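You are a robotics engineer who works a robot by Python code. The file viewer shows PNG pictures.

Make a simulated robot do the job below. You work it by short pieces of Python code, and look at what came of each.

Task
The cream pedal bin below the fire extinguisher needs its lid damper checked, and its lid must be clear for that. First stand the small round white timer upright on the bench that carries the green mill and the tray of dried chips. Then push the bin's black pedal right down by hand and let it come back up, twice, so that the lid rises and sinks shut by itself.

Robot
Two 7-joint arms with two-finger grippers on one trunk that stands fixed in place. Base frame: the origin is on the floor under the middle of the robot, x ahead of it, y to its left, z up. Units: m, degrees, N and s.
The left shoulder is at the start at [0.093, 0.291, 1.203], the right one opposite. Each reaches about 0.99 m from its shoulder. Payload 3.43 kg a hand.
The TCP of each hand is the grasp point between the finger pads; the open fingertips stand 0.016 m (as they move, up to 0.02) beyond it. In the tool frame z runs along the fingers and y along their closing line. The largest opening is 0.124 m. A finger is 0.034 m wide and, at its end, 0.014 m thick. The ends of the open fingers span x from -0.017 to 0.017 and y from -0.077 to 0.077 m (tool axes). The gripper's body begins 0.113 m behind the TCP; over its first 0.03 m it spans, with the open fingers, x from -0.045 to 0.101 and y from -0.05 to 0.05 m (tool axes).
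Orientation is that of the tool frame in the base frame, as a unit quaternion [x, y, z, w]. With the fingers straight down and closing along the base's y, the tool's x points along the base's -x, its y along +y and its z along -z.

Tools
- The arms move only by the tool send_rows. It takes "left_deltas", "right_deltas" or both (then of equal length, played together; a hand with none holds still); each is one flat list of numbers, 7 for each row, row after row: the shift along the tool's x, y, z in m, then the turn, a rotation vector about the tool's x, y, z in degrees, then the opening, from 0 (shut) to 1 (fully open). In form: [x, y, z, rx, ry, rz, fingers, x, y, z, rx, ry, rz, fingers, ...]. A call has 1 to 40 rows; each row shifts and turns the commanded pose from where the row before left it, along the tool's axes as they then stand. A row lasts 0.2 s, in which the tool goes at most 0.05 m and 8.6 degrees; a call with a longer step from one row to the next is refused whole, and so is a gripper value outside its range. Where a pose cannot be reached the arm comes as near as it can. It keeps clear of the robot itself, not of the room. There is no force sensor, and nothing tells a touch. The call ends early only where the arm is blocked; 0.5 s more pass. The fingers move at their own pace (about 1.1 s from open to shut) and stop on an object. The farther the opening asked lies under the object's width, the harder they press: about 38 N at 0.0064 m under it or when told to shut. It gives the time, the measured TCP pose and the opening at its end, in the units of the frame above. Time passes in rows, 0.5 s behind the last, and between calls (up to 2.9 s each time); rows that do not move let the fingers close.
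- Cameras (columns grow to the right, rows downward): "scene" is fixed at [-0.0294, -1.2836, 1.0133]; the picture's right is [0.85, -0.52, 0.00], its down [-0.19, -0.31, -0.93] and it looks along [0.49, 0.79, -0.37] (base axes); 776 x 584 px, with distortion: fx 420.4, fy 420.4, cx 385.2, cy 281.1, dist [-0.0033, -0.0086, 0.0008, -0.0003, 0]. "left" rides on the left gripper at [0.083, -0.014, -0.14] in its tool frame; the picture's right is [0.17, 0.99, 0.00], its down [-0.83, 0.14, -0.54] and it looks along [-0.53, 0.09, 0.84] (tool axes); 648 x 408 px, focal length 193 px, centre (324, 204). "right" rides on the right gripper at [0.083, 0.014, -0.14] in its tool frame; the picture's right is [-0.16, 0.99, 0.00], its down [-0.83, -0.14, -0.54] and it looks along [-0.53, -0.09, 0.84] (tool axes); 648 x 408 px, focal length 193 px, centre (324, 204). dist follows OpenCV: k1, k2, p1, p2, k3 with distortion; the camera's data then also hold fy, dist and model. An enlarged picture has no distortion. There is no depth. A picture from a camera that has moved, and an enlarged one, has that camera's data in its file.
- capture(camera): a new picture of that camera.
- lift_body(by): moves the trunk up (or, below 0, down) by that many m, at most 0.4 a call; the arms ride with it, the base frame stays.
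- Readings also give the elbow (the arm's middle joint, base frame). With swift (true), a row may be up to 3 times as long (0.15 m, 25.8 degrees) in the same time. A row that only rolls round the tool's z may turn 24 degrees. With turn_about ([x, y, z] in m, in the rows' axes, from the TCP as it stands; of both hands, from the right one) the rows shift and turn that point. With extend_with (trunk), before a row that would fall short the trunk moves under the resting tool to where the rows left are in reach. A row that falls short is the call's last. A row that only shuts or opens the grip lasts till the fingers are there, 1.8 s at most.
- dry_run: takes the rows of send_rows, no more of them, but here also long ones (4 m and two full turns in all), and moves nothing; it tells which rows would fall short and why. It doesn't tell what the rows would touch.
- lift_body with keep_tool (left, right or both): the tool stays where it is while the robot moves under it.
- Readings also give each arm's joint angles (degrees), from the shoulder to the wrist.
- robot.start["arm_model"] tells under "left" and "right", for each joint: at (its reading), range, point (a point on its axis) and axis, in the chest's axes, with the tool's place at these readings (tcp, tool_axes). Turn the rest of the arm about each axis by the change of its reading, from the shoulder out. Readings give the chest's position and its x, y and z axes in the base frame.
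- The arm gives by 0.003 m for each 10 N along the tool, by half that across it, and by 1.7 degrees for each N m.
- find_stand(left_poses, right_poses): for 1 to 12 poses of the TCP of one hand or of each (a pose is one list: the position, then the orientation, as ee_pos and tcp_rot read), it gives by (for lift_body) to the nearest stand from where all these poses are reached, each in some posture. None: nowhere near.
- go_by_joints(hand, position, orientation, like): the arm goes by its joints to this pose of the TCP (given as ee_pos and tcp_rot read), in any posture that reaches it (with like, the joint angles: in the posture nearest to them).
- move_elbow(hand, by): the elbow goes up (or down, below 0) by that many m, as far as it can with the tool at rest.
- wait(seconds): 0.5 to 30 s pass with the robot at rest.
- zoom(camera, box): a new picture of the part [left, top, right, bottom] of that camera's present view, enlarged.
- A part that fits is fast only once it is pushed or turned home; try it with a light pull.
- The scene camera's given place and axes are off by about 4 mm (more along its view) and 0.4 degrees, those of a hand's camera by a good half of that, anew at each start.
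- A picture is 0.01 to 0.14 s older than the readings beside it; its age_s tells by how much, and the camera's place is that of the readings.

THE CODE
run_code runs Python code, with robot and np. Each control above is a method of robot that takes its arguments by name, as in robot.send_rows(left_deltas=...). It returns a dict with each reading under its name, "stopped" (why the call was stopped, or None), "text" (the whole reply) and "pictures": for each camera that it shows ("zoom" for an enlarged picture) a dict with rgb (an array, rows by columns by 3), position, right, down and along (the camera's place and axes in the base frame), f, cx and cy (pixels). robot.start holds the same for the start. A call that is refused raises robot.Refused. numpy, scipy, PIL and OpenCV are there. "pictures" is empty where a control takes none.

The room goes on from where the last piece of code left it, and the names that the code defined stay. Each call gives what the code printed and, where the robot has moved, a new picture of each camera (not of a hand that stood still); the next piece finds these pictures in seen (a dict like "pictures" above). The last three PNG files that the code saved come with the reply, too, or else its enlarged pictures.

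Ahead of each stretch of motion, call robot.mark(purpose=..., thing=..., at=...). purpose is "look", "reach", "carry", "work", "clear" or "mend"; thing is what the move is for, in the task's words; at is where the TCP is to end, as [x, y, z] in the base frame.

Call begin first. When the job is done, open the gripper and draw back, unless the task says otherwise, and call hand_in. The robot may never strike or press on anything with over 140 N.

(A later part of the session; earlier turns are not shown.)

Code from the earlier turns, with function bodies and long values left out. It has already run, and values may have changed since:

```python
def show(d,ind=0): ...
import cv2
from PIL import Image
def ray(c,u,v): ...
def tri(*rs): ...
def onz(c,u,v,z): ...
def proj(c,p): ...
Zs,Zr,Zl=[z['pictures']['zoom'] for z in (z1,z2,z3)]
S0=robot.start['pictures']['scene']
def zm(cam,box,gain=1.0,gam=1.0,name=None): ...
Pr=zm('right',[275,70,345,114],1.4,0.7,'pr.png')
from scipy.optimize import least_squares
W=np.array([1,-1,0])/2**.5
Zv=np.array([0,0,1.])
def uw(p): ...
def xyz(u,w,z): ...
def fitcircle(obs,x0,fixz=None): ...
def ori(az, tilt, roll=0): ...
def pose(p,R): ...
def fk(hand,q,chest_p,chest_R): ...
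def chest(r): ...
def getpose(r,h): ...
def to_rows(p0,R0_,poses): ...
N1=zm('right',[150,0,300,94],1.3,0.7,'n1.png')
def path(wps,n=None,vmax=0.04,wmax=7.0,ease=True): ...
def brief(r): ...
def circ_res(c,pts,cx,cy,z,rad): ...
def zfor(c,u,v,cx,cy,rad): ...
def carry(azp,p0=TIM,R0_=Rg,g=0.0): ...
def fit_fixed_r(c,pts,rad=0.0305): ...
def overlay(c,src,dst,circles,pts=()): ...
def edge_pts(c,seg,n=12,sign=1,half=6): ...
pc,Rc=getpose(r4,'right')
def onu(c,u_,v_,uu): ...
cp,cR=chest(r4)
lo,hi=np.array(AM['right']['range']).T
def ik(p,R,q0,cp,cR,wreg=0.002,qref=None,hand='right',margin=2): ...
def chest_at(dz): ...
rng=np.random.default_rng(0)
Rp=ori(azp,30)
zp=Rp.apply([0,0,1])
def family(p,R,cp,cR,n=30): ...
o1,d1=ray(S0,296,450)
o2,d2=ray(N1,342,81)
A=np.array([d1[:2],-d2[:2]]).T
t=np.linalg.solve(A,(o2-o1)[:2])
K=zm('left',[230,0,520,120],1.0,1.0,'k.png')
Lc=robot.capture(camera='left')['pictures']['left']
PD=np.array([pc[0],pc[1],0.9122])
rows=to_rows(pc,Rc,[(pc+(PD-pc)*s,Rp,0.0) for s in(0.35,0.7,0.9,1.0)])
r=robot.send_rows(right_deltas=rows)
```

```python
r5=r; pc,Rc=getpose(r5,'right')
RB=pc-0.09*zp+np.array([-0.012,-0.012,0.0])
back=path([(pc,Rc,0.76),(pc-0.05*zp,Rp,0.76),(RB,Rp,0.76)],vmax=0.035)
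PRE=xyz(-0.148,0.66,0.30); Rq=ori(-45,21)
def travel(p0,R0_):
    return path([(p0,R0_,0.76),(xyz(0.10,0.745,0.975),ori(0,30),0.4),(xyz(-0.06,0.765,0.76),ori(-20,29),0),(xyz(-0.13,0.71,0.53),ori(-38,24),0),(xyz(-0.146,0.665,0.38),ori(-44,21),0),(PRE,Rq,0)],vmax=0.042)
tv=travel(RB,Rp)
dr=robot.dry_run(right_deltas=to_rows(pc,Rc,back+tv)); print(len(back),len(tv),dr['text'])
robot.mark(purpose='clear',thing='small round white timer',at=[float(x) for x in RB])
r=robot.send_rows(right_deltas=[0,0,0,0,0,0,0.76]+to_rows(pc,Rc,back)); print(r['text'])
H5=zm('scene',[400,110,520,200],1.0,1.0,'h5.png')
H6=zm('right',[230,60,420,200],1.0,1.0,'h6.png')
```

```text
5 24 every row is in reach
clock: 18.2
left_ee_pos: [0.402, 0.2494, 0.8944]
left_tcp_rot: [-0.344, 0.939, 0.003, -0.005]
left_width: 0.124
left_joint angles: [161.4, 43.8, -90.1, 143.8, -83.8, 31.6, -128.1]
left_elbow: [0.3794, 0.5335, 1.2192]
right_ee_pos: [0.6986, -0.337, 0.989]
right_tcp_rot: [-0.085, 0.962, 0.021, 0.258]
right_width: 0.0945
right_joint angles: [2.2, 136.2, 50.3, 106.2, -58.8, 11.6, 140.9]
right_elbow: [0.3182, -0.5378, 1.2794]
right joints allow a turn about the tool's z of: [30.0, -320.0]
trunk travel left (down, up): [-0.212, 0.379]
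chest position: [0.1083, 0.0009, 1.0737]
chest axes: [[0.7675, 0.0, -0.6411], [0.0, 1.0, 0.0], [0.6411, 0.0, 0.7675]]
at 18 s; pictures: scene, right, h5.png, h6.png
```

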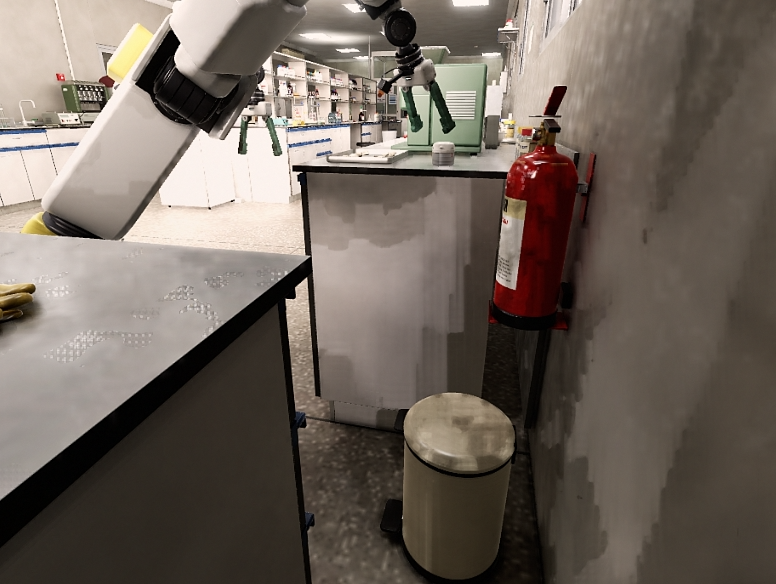

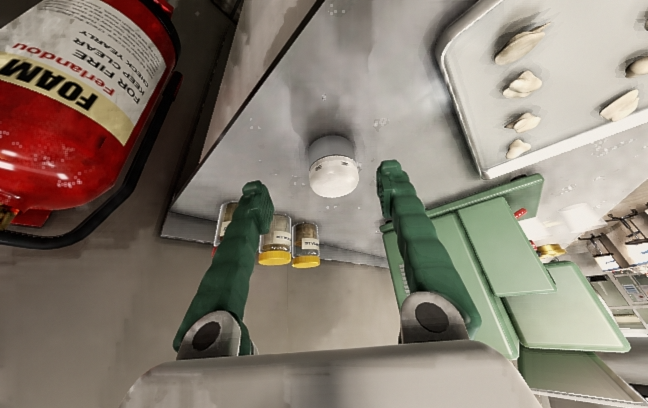

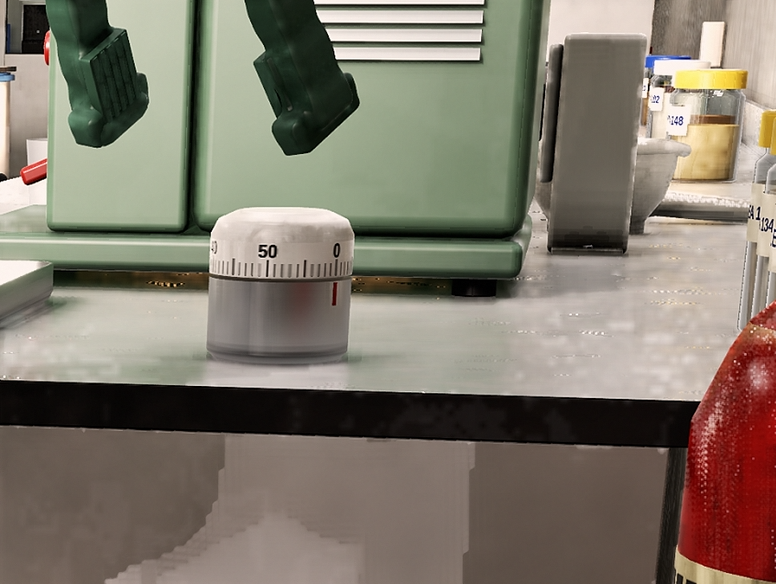

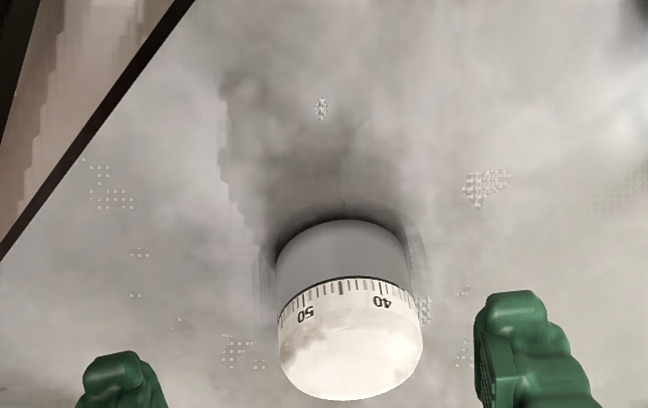

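```python
r6=r; pc,Rc=getpose(r6,'right')
tv=travel(pc,Rc)
dr=robot.dry_run(right_deltas=to_rows(pc,Rc,tv+[(xyz(-0.148,0.66,0.19),Rq,0)])); print(len(tv),dr['text'])
if dr['every row is in reach']:
    robot.mark(purpose='reach',thing="the bin's black pedal",at=[float(x) for x in xyz(-0.148,0.713,0.07)])
    r=robot.send_rows(right_deltas=to_rows(pc,Rc,tv)); print(r['text'])
```

```text
24 every row is in reach
at 18 s; pictures: scene
```

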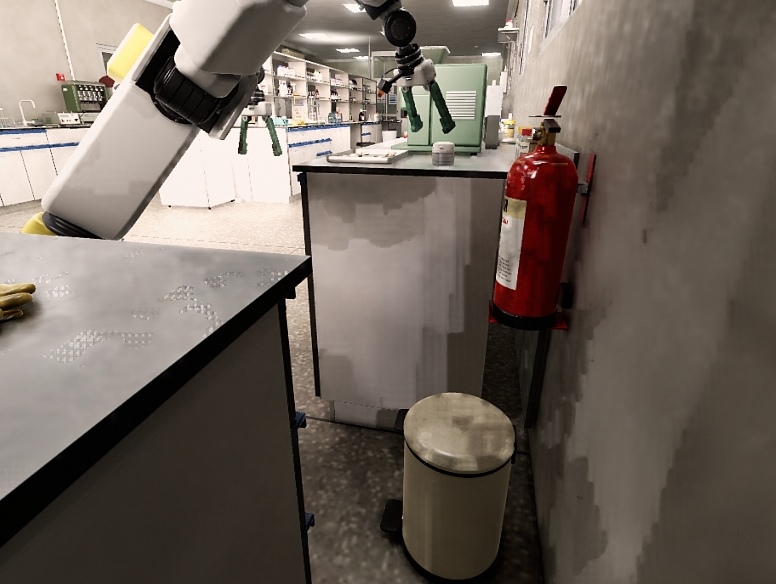

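```python
def ok(dr): return dr['text'].strip().startswith('every row is in reach')
assert ok(dr)
robot.mark(purpose='reach',thing="the bin's black pedal",at=[float(x) for x in xyz(-0.148,0.713,0.07)])
r=robot.send_rows(right_deltas=to_rows(pc,Rc,tv)); print(r['text'])
```

```text
clock: 24.0
left_ee_pos: [0.402, 0.2495, 0.8947]
left_tcp_rot: [-0.344, 0.939, 0.003, -0.005]
left_width: 0.124
left_joint angles: [161.6, 43.8, -90.0, 143.8, -83.9, 31.8, -128.1]
left_elbow: [0.3787, 0.534, 1.2162]
right_ee_pos: [0.3618, -0.5735, 0.3023]
right_tcp_rot: [0.372, 0.91, -0.071, 0.169]
right_width: 0.0001
right_joint angles: [40.9, 58.7, -62.4, 82.1, -7.3, -36.9, 120.8]
right_elbow: [0.1425, -0.6049, 0.837]
right joints allow a turn about the tool's z of: [140.0, -330.0]
trunk travel left (down, up): [-0.212, 0.379]
chest position: [0.1071, 0.0007, 1.0725]
chest axes: [[0.7671, 0.0, -0.6415], [0.0, 1.0, 0.0], [0.6415, 0.0, 0.7671]]
at 24 s; pictures: scene, right
```

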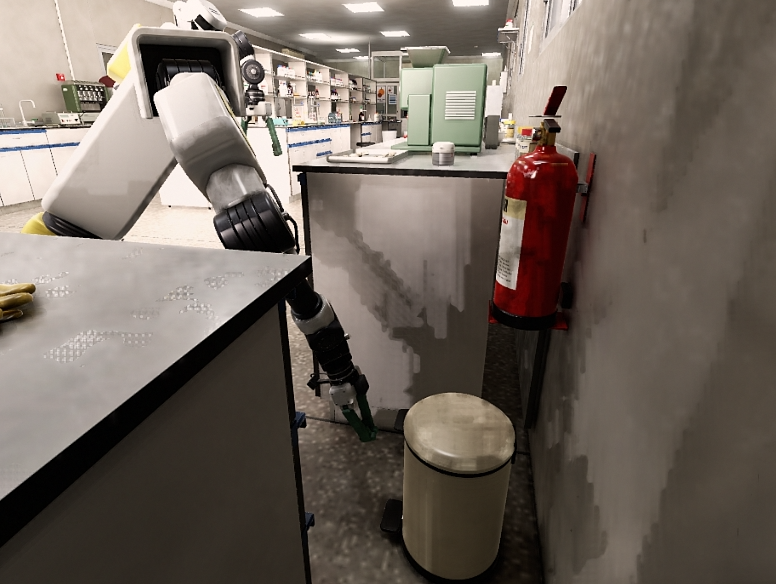

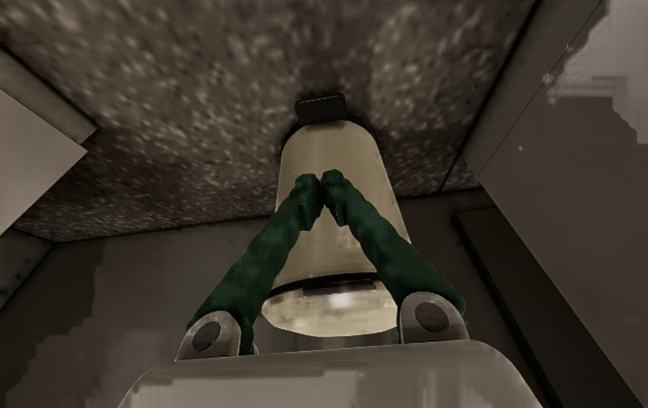

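```python
r7=r; V7={k:dict(v) for k,v in seen.items()}
C1=zm('right',[265,75,385,150],1.6,0.55,'c1.png')
r=robot.lift_body(by=-0.17); print(r['text']); r8=r
C2=zm('right',[245,100,405,200],1.6,0.55,'c2.png')
D2=zm('scene',[330,450,470,555],1.7,0.55,'d2.png')
```

```text
clock: 26.7
left_ee_pos: [0.43, 0.249, 0.6822]
left_tcp_rot: [-0.342, 0.937, 0.026, -0.063]
left_width: 0.124
left_joint angles: [169.5, 43.2, -99.7, 144.0, -76.8, 31.4, -127.9]
left_elbow: [0.4318, 0.5298, 1.035]
right_ee_pos: [0.3624, -0.5745, 0.1313]
right_tcp_rot: [0.375, 0.909, -0.071, 0.168]
right_width: 0.0001
right_joint angles: [17.5, 44.2, -15.4, 87.5, -7.4, -39.4, 89.5]
right_elbow: [0.0603, -0.5518, 0.6197]
trunk travel left (down, up): [-0.042, 0.549]
chest position: [0.1609, -0.0011, 0.8942]
chest axes: [[0.6761, 0.0, -0.7368], [0.0, 1.0, 0.0], [0.7368, 0.0, 0.6761]]
the left hand was carried 0.027 m aside
at 27 s; pictures: scene, right, left, c1.png, c2.png, d2.png
```

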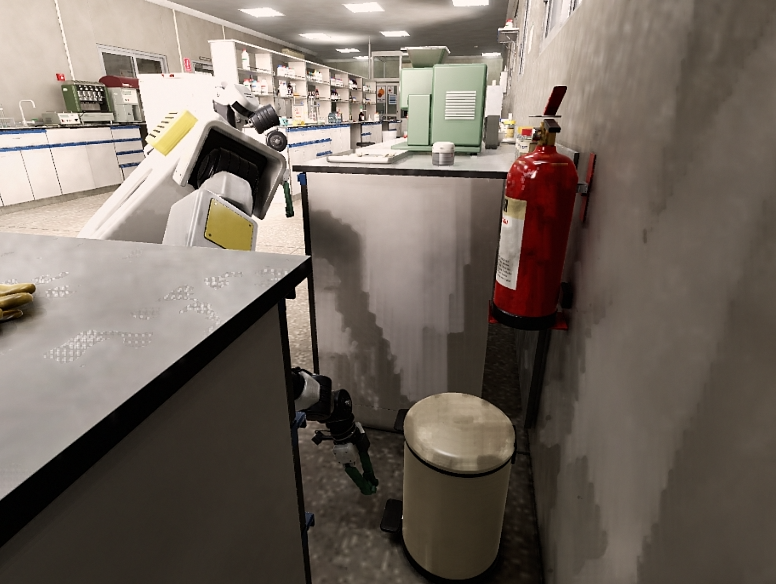

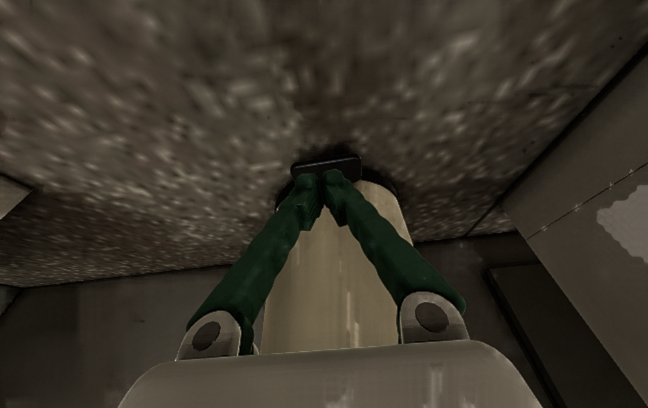

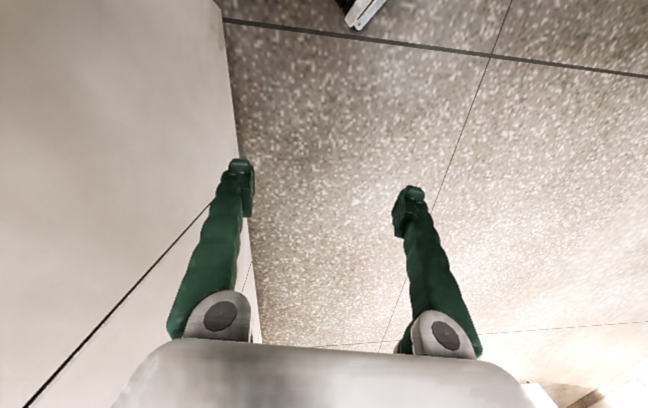

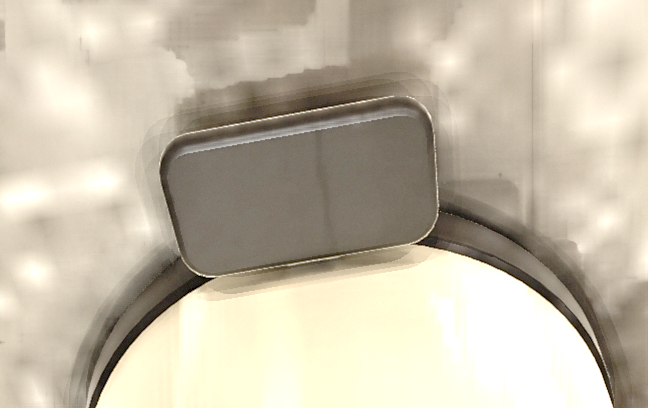

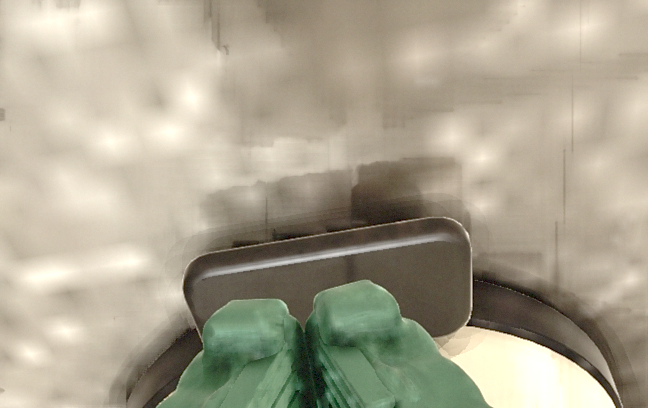

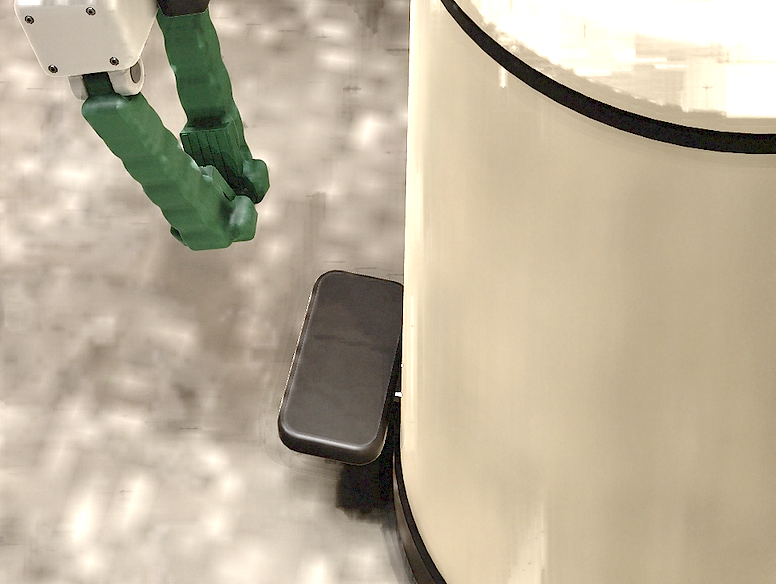

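```python
def wz_line(c,u_,v_):
    o,d=ray(c,u_,v_); o=uw(o); d=uw(d); return o,d
def meet(*ls):
    A=np.zeros((2,2));b=np.zeros(2)
    for o,d in ls:
        d2=d[1:]/np.linalg.norm(d[1:]);M=np.eye(2)-np.outer(d2,d2);A+=M;b+=M@o[1:]
    return np.linalg.solve(A,b)
print('front-bottom',meet(wz_line(C1,290,114.5),wz_line(C2,322,235)))
print('front-top highlight',meet(wz_line(C1,295,130),wz_line(C2,322,255)))
print('front-top flat start',meet(wz_line(C1,295,135.5),wz_line(C2,322,260)))
for z in(0.04,0.044,0.048):
    print(z,'C1 back',uw(onz(C1,225,276,z)),uw(onz(C1,410,244,z)),'sides',uw(onz(C1,172,220,z-.003))[0],uw(onz(C1,438,180,z-.003))[0],'flat front',uw(onz(C1,295,135.5,z))[1])
    print('   Pr front/back',uw(onz(Pr,340,158,z))[1],uw(onz(Pr,262,222,z))[1],' scene front/back',uw(onz(D2,297,350,z))[1],uw(onz(D2,393,375,z))[1],'scene ends',uw(onz(D2,365,276,z))[0],uw(onz(D2,325,441,z))[0])
# bin wall: vertical silhouettes
def tangent(c,u_,v_):
    o,d=ray(c,u_,v_);o=uw(o);d=uw(d);n=np.array([d[1],-d[0]]);n/=np.linalg.norm(n);return n,n@o[:2]
sil=[(V7['right'],277,200),(V7['right'],398,200),(seen['right'],264,320),(seen['right'],410,236),(Zs,234,330),(Zs,513,360),(Zl,330,90),(Zl,420,319)]
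def res(x): return [abs(n@x[:2]-k)-x[2] for n,k in [tangent(*s) for s in sil]]
rr=least_squares(res,[-0.15,0.87,0.118]);print('bin',rr.x,rr.fun,'front w',rr.x[1]-rr.x[2])
pc,Rc=getpose(r8,'right');print(uw(pc))
F=zm('scene',[335,455,405,507],1.7,0.55,'f.png')
overlay(F,'f.png','f.png',[],[pc]+[pc+Rc.apply([x,y,0.016]) for x in(-.017,.017) for y in(-.014,.014)])
```

```text
front-bottom [0.6944 0.0426]
front-top highlight [0.6965 0.0493]
front-top flat start [0.6979 0.0499]
0.04 C1 back [-0.1831  0.7487  0.04  ] [-0.1131  0.7484  0.04  ] sides -0.19759002745712426 -0.10123515888512367 flat front 0.7025755651668496
   Pr front/back 0.6989216039327956 0.7506329452138265  scene front/back 0.69422475199667 0.7413670857185357 scene ends -0.09621389575241655 -0.18736751077001398
0.044 C1 back [-0.1826  0.7464  0.044 ] [-0.1134  0.746   0.044 ] sides -0.19692711390937925 -0.10162587976681535 flat front 0.7007069018500878
   Pr front/back 0.6987109275293916 0.7502450234247119  scene front/back 0.6950164033804879 0.7419649948493099 scene ends -0.09963408401069458 -0.19041308230161946
0.048 C1 back [-0.1821  0.744   0.048 ] [-0.1136  0.7437  0.048 ] sides -0.1962642003616341 -0.10201660064850708 flat front 0.6988382385333257
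   Pr front/back 0.6985002511259875 0.7498571016355975  scene front/back 0.6958080547643057 0.7425629039800842 scene ends -0.1030542722689727 -0.19345865383322516
bin [-0.1478  0.872   0.1224] [ 0.0004  0.0013  0.0012 -0.0027  0.0005 -0.0009 -0.0016  0.0017] front w 0.7495984596629912
[-0.15    0.6625  0.1313]
at 27 s; pictures: f.png
```

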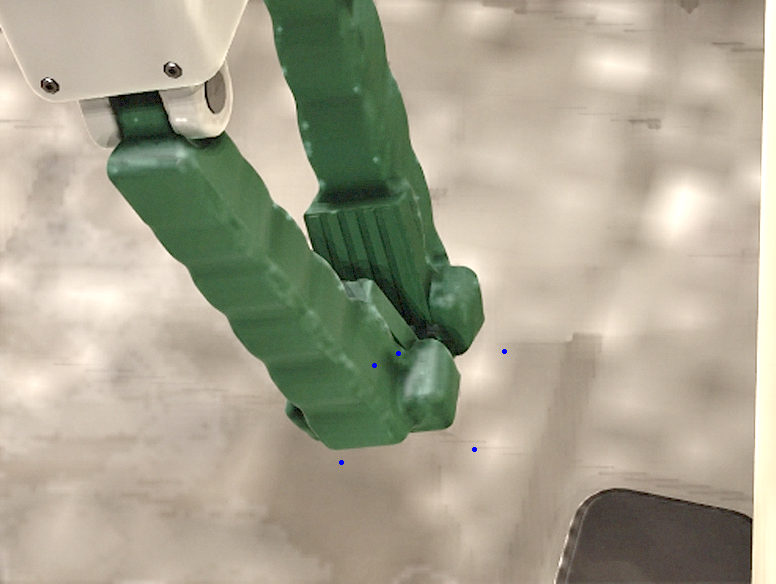

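```python
HOV=xyz(-0.149,0.716,0.081)
ap=path([(pc,Rc,0),(xyz(-0.149,0.704,0.105),Rq,0),(HOV,Rq,0)],vmax=0.025)
dr=robot.dry_run(right_deltas=to_rows(pc,Rc,ap+[(HOV-[0,0,0.055],Rq,0)])); print(len(ap),dr['text']); assert ok(dr)
robot.mark(purpose='reach',thing="the bin's black pedal",at=[float(x) for x in HOV])
r=robot.send_rows(right_deltas=to_rows(pc,Rc,ap)); print(r['text']); r9=r
pc,Rc=getpose(r,'right');print(uw(pc))
D3=zm('scene',[350,470,450,545],1.7,0.55,'d3.png')
C3=zm('right',[225,120,425,246],1.6,0.55,'c3.png')
```

```text
6 every row is in reach
clock: 28.4
left_ee_pos: [0.4299, 0.249, 0.6817]
left_tcp_rot: [-0.342, 0.937, 0.022, -0.067]
left_width: 0.124
left_joint angles: [169.3, 43.6, -99.7, 143.9, -76.7, 31.5, -128.3]
left_elbow: [0.434, 0.5338, 1.0368]
right_ee_pos: [0.4001, -0.6108, 0.0828]
right_tcp_rot: [0.375, 0.909, -0.071, 0.168]
right_width: 0.0001
right_joint angles: [29.8, 39.9, -17.6, 68.6, -10.1, -31.0, 84.6]
right_elbow: [0.1118, -0.5335, 0.5811]
right joints allow a turn about the tool's z of: [160.0, -340.0]
trunk travel left (down, up): [-0.042, 0.549]
chest position: [0.1608, -0.0011, 0.8942]
chest axes: [[0.6762, 0.0, -0.7367], [0.0, 1.0, 0.0], [0.7367, 0.0, 0.6762]]
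[-0.149   0.7148  0.0828]
at 28 s; pictures: scene, right, d3.png, c3.png
```

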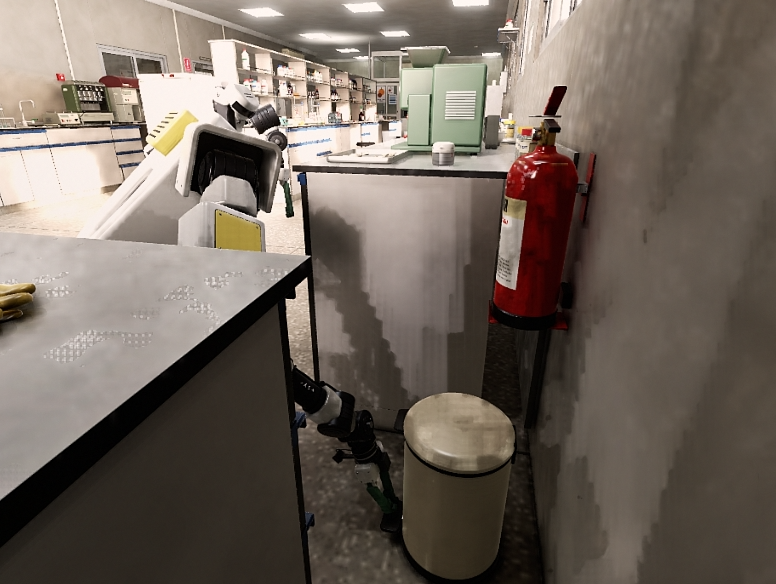

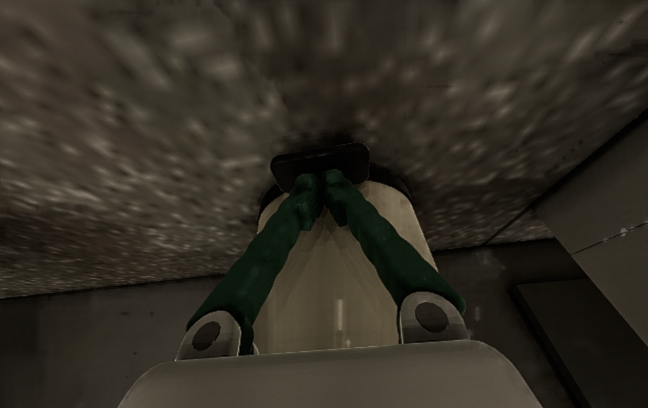

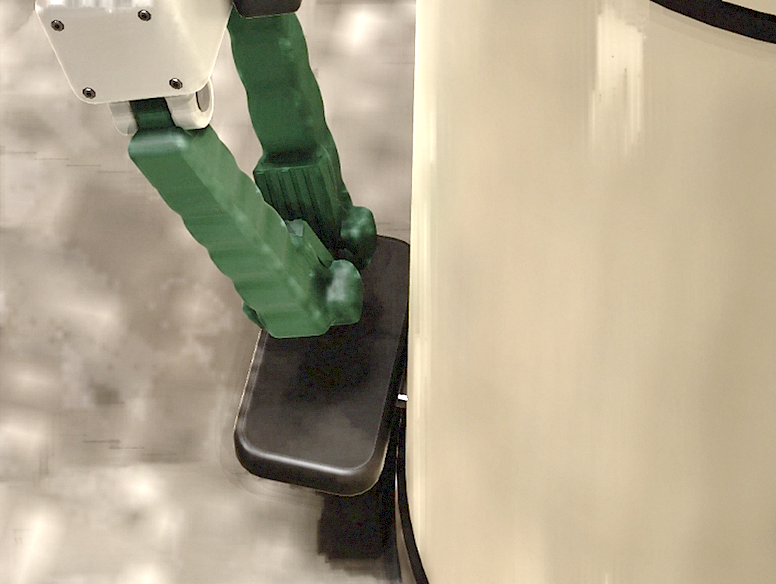

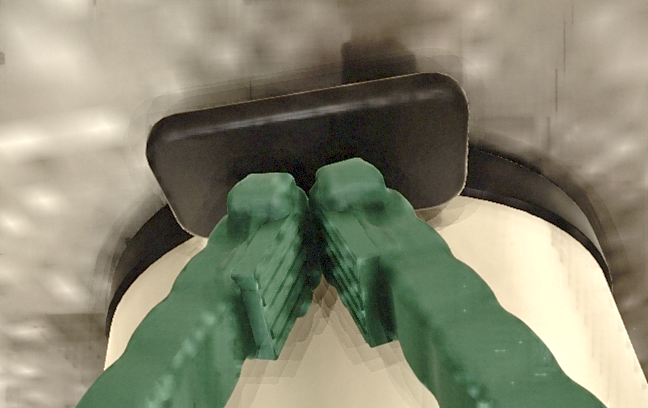

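```python
robot.mark(purpose='work',thing="push the bin's black pedal right down, first time",at=[float(x) for x in xyz(-0.149,0.716,0.04)])
def shift(dws,dzs,R=Rq):
    rows=[]
    for dw,dz in zip(dws,dzs):
        rows+=[float(x) for x in R.inv().apply(W*dw+Zv*dz)]+[0,0,0,0.0]
    return rows
zc=pc[2]
dzs=[-0.007,-0.007,-0.006,-0.006,-0.005,-0.003]
r=robot.send_rows(right_deltas=shift([0.001,0.001,0,0,0,0],dzs)); zc+=sum(dzs)
def rep(r):
    p,R=getpose(r,'right'); print('t',r['clock'],'uw',uw(p),'cmd z',round(zc,4),'rot err',np.round((Rq.inv()*R).as_rotvec(degrees=True),2),'width',r['right_width'],r['stopped'])
rep(r)
D4=zm('scene',[350,470,450,545],1.7,0.55,'d4.png')
E4=zm('scene',[330,290,630,584],1.4,0.7,'e4.png')
```

```text
t 29.9 uw [-0.1479  0.7188  0.0512] cmd z 0.0488 rot err [ 0.18  0.1  -0.09] width 0.0001 None
at 30 s; pictures: scene, right, d4.png, e4.png
```

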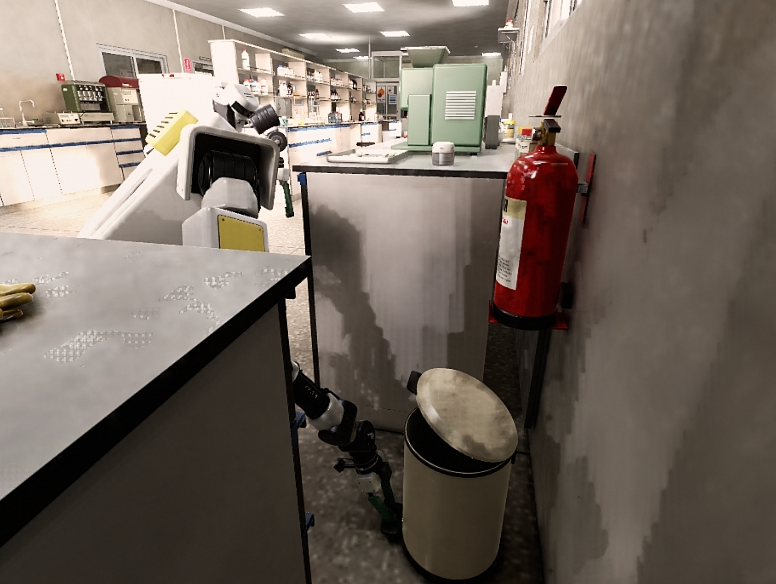

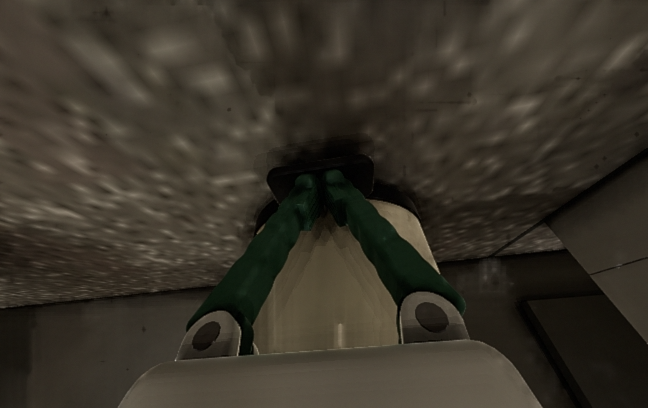

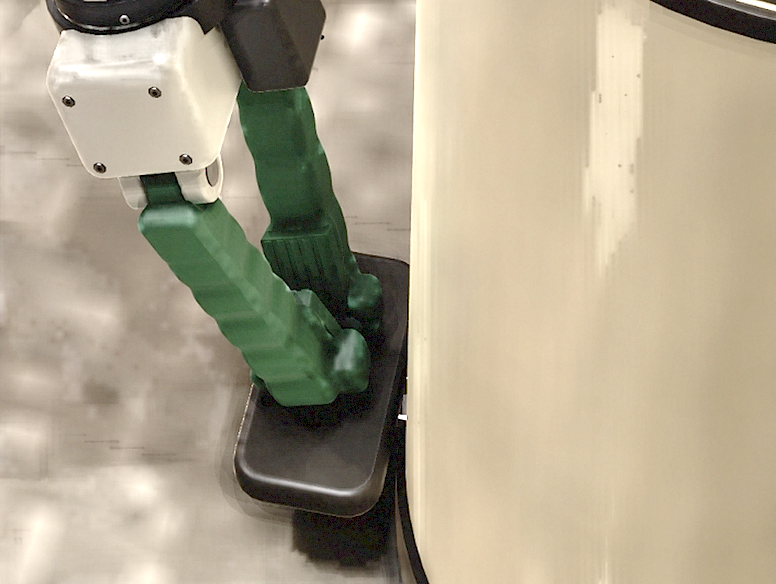

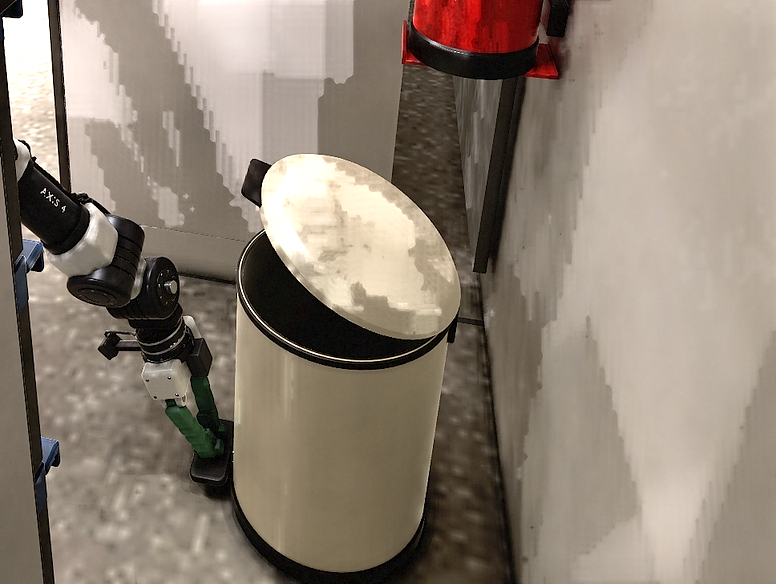

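```python
HG=np.array([0.997,0.350])
def lidang(c,u_,v_,uu=-0.149+0.040):
    p=uw(onu(c,u_,v_,uu)); d=p[1:]-HG
    return p,np.degrees(np.arctan2(d[1],-d[0])),np.linalg.norm(d)
print(lidang(Zs,222,105)); print(lidang(E4,252,158))
for c,a,b in((D3,(236,440),(352,495)),(D4,(236,468),(352,516))):
    print(uw(onu(c,*a,-0.187)),uw(onu(c,*b,-0.193)))
print(np.linalg.norm(proj(D4,xyz(-.19,.7,.04))-proj(D4,xyz(-.19,.7,.03)))/10,'px/mm')
```

```text
(array([-0.109 ,  0.7249,  0.3539]), np.float64(0.8215618965879333), np.float64(0.2721074813105028))
(array([-0.109 ,  0.7535,  0.4678]), np.float64(25.814045877759742), np.float64(0.27044714866057395))
[-0.187   0.6962  0.0434] [-0.193   0.7365  0.0378]
[-0.187   0.6961  0.0305] [-0.193   0.7365  0.0282]
2.179678387228903 px/mm
at 30 s; pictures: none, as the robot has not moved
```

```python
dzs=[-0.004,-0.005,-0.005,-0.004]
r=robot.send_rows(right_deltas=shift([0,0,0,0],dzs)); zc+=sum(dzs); rep(r)
D5=zm('scene',[350,480,450,555],1.7,0.55,'d5.png')
E5=zm('scene',[330,290,630,584],1.4,0.7,'e5.png')
```

```text
t 31.1 uw [-0.15    0.72    0.0324] cmd z 0.0308 rot err [ 0.1  -0.13 -0.03] width 0.0001 None
at 31 s; pictures: scene, right, d5.png, e5.png
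```

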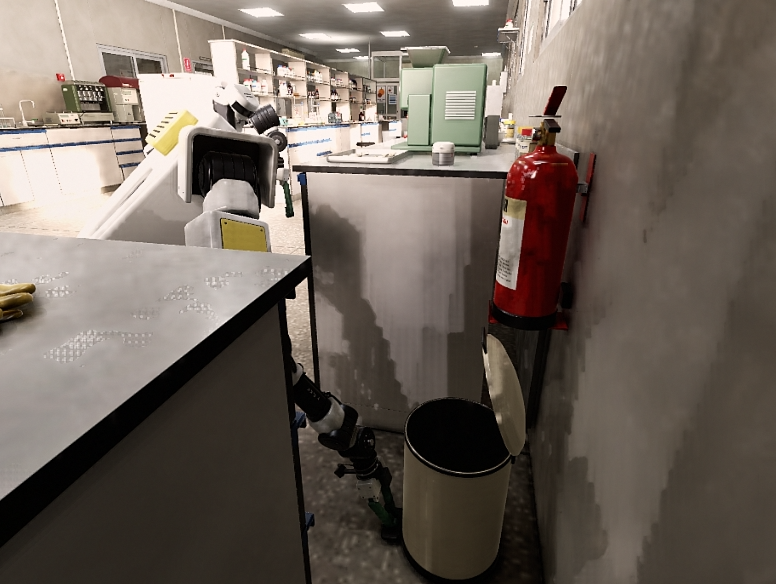

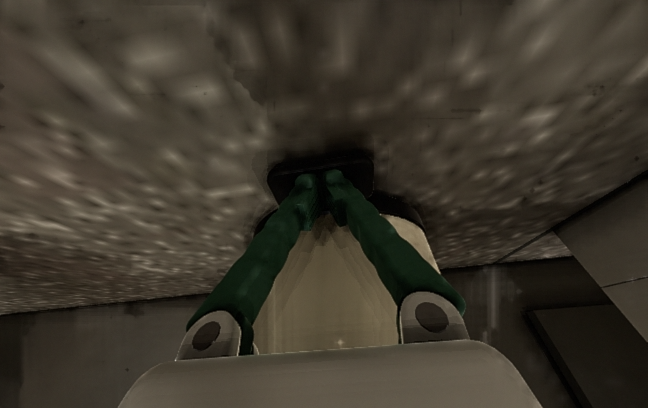

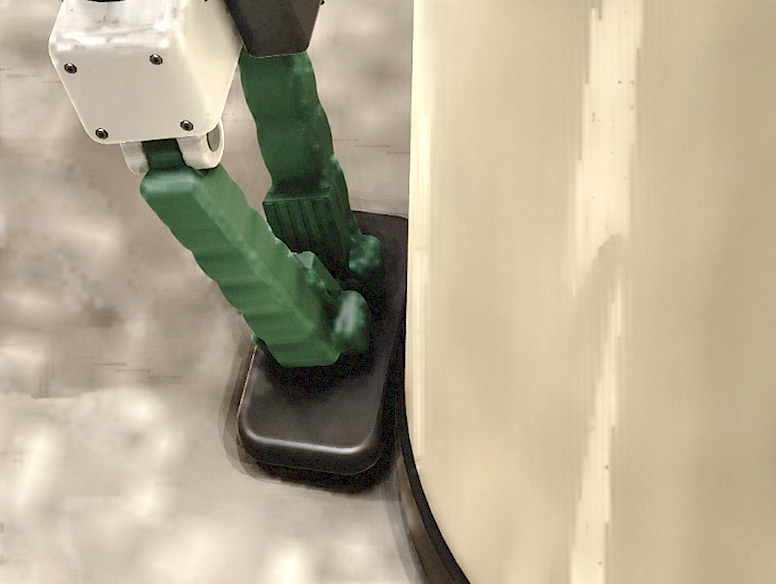

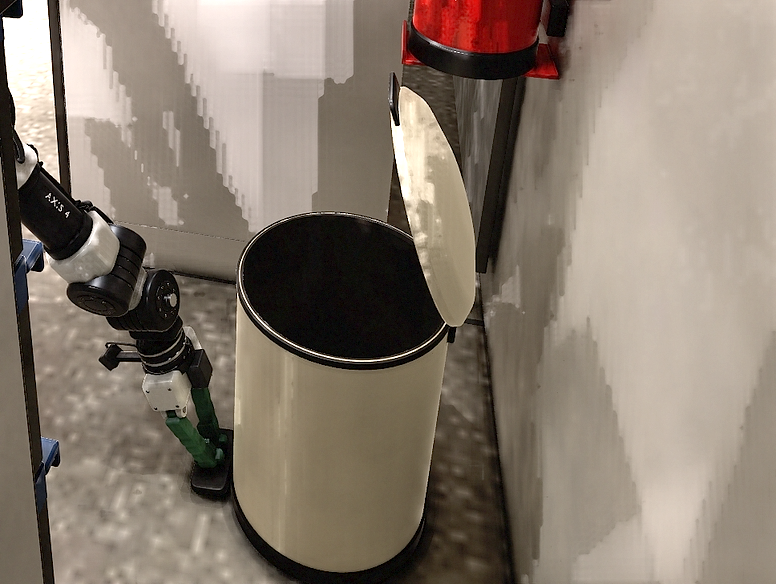

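```python
print(lidang(E5,392,73), uw(onu(D5,238,428,-0.187)))
dzs=[-0.003,-0.003,-0.002]
r=robot.send_rows(right_deltas=shift([0,0,0],dzs)); zc+=sum(dzs); rep(r)
D6=zm('scene',[350,480,450,555],1.7,0.55,'d6.png')
E6=zm('scene',[330,290,630,584],1.4,0.7,'e6.png')
```

```text
(array([-0.109 ,  0.9031,  0.5979]), np.float64(69.26063013123132), np.float64(0.26507339374229155)) [-0.187   0.6968  0.0129]
t 32.0 uw [-0.15    0.7202  0.0321] cmd z 0.0228 rot err [ 0.18  0.1  -0.09] width 0.0001 None
at 32 s; pictures: scene, d6.png, e6.png
```

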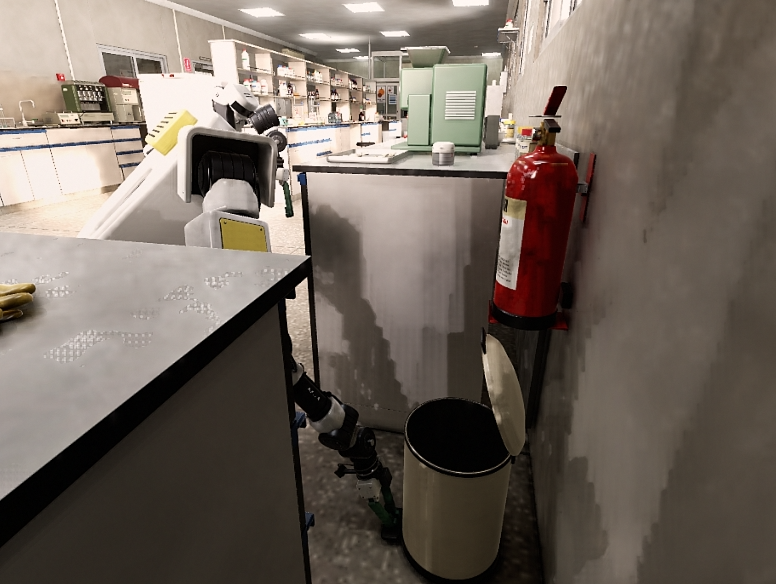

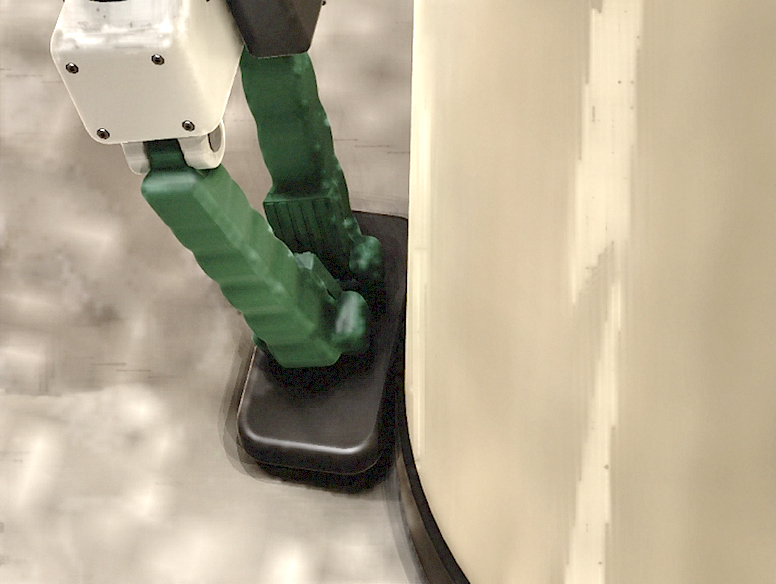

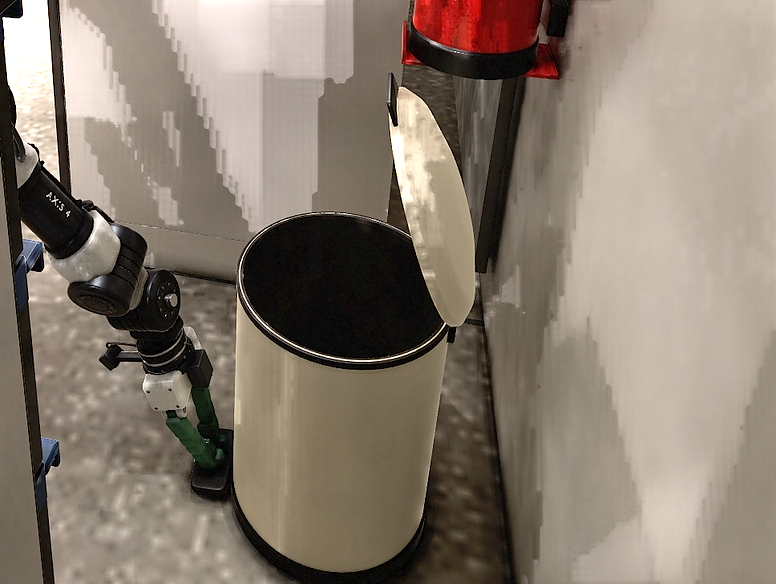

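```python
print(r['text'])
print(robot.dry_run(right_deltas=shift([0],[-0.006]))['text'])
def sh(a,b,box):
    x0,y0,x1,y1=box
    A=cv2.cvtColor(a['rgb'],cv2.COLOR_RGB2GRAY)[y0:y1,x0:x1].astype(np.float32);B=cv2.cvtColor(b['rgb'],cv2.COLOR_RGB2GRAY)[y0:y1,x0:x1].astype(np.float32)
    M=np.eye(2,3,dtype=np.float32)
    try: cv2.findTransformECC(A,B,M,cv2.MOTION_TRANSLATION,(3,200,1e-7),None,3)
    except Exception as e: return None
    return np.round(M[:,2],2)
print('rim',sh(E5,E6,(230,230,330,380)),'lid',sh(E5,E6,(380,80,470,200)),'base',sh(E5,E6,(225,480,300,580)),'ext',sh(E5,E6,(400,10,560,85)),'hand',sh(E5,E6,(135,350,205,420)))
print('pedal',sh(D5,D6,(230,400,390,480)),'body',sh(D5,D6,(40,10,230,150)))
Q=zm('scene',[372,500,422,550],1.8,0.5,'q.png')
Q2=zm('right',[240,135,420,248],1.9,0.5,'q2.png')
```

```text
clock: 32.0
left_ee_pos: [0.4281, 0.2504, 0.681]
left_tcp_rot: [-0.343, 0.937, 0.021, -0.066]
left_width: 0.124
left_joint angles: [169.3, 43.6, -99.7, 143.9, -76.7, 31.4, -128.3]
left_elbow: [0.4353, 0.5339, 1.0345]
right_ee_pos: [0.4032, -0.6153, 0.0321]
right_tcp_rot: [0.376, 0.909, -0.071, 0.167]
right_width: 0.0001
right_joint angles: [37.9, 34.2, -20.8, 51.6, -7.7, -22.7, 79.0]
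right_elbow: [0.1485, -0.5008, 0.5586]
right joints allow a turn about the tool's z of: [160.0, -350.0]
trunk travel left (down, up): [-0.042, 0.549]
chest position: [0.1592, 0.0016, 0.8953]
chest axes: [[0.6773, -0.0016, -0.7357], [0.0, 1.0, -0.0022], [0.7357, 0.0015, 0.6773]]
every row is in reach
rim [-0.01  0.01] lid [-1.39  0.44] base [-0.05 -0.03] ext [ 0.   -0.01] hand [0.36 0.1 ]
pedal [0.06 0.1 ] body [1.51 0.14]
at 32 s; pictures: scene, q.png, q2.png
```

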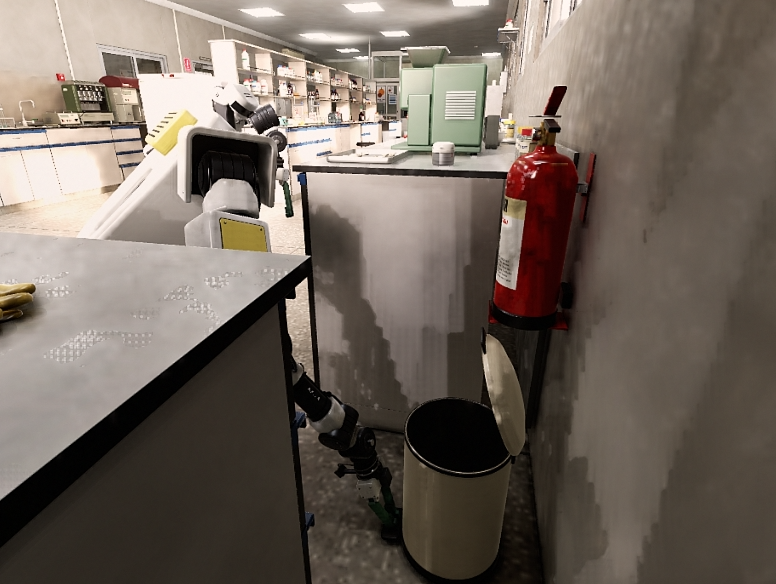

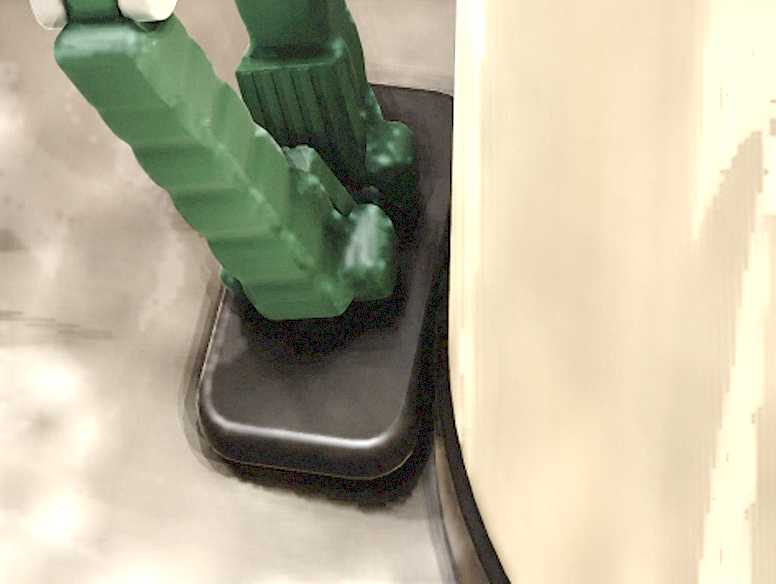

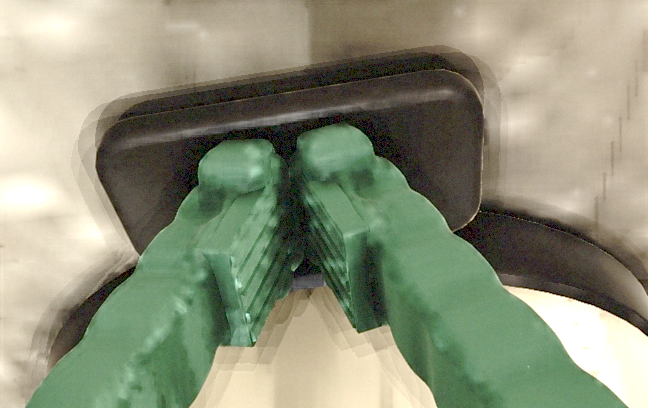

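```python
robot.mark(purpose='work',thing="let the bin's black pedal come back up, first time",at=[float(x) for x in xyz(-0.149,0.716,0.08)])
dzs=[0.016,0.026,0.015]
r=robot.send_rows(right_deltas=shift([0,-0.001,-0.001],dzs)); zc+=sum(dzs); rep(r)
def watch(n,dt,name):
    fr=[]
    for i in range(n):
        Z=robot.zoom(camera='scene',box=[330,290,630,584]); im=Z['pictures']['zoom']['rgb']
        im=(np.clip((im/255.)**0.7*1.4,0,1)*255).astype(np.uint8)[50:584,150:500]
        fr.append(np.ascontiguousarray(im)); cv2.putText(fr[-1],str(Z.get('clock','')),(5,20),0,0.7,(255,0,0),2)
        if i<n-1: w_=robot.wait(seconds=dt); print(w_['clock'])
    Image.fromarray(np.hstack(fr)).save(name)
watch(4,1.0,'w1.png')
```

```text
t 33.1 uw [-0.1493  0.7159  0.0778] cmd z 0.0798 rot err [ 0.37 -0.1   0.03] width 0.0001 None
34.5
35.5
36.5
at 37 s; pictures: scene, right, w1.png
```

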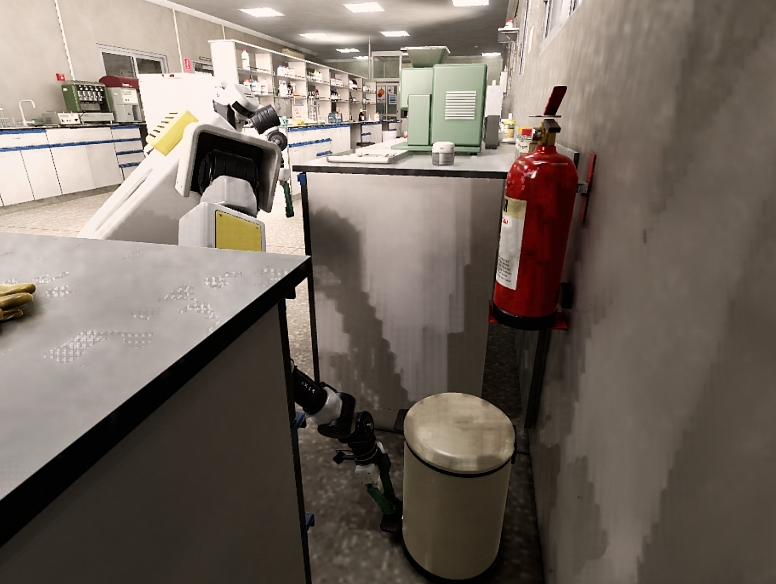

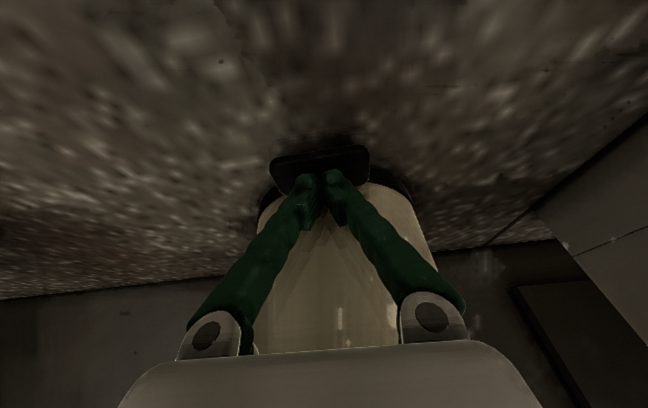

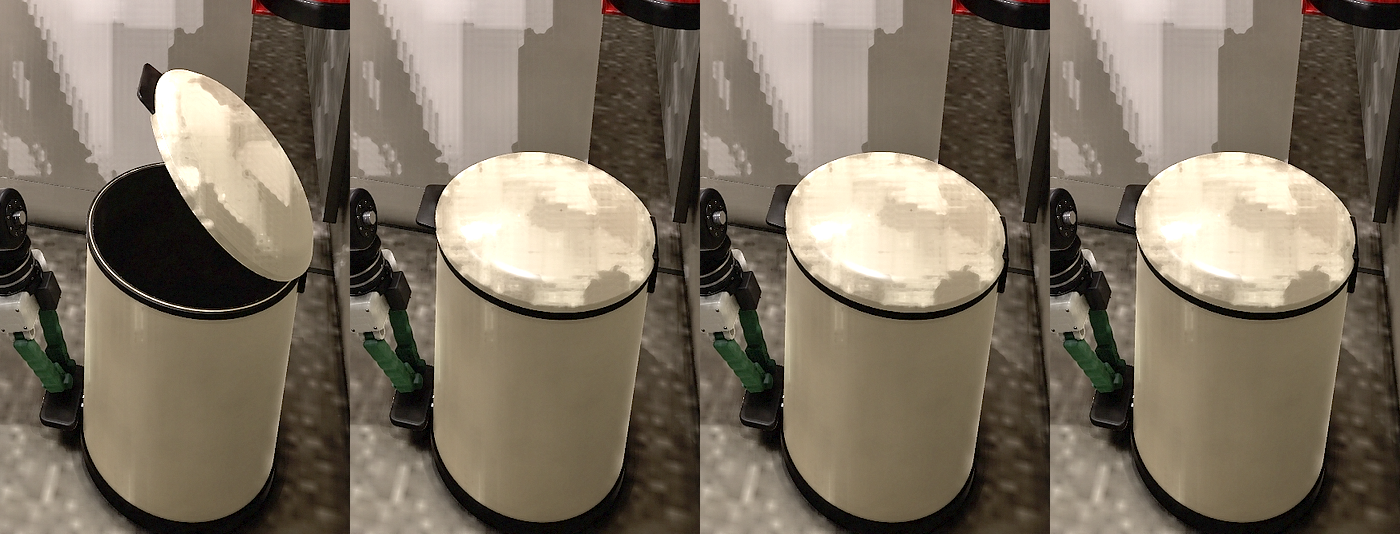

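```python
D7=zm('scene',[350,470,450,545])
print('pedal vs rest (px)',sh(D3,D7,(230,420,390,500)))
robot.mark(purpose='work',thing="push the bin's black pedal right down, second time",at=[float(x) for x in xyz(-0.149,0.718,0.032)])
dzs=[-0.007,-0.009,-0.009,-0.009,-0.008,-0.007,-0.004,-0.002,0]
r=robot.send_rows(right_deltas=shift([0.001,0.001]+[0]*7,dzs)); zc+=sum(dzs); rep(r)
D8=zm('scene',[350,480,450,555],1.7,0.55,'d8.png')
E8=zm('scene',[330,290,630,584],1.4,0.7,'e8.png')
print('vs first stop: pedal',sh(D6,D8,(230,400,390,480)),'lid',sh(E6,E8,(380,80,470,200)),'rim',sh(E6,E8,(230,230,330,380)))
```

```text
pedal vs rest (px) [0.07 0.  ]
t 38.4 uw [-0.149   0.7196  0.0324] cmd z 0.0248 rot err [ 0.23 -0.17  0.05] width 0.0001 None
vs first stop: pedal [ 0.04 -0.  ] lid [-0.   -0.01] rim [ 0.   -0.02]
at 38 s; pictures: scene, right, d8.png, e8.png
```

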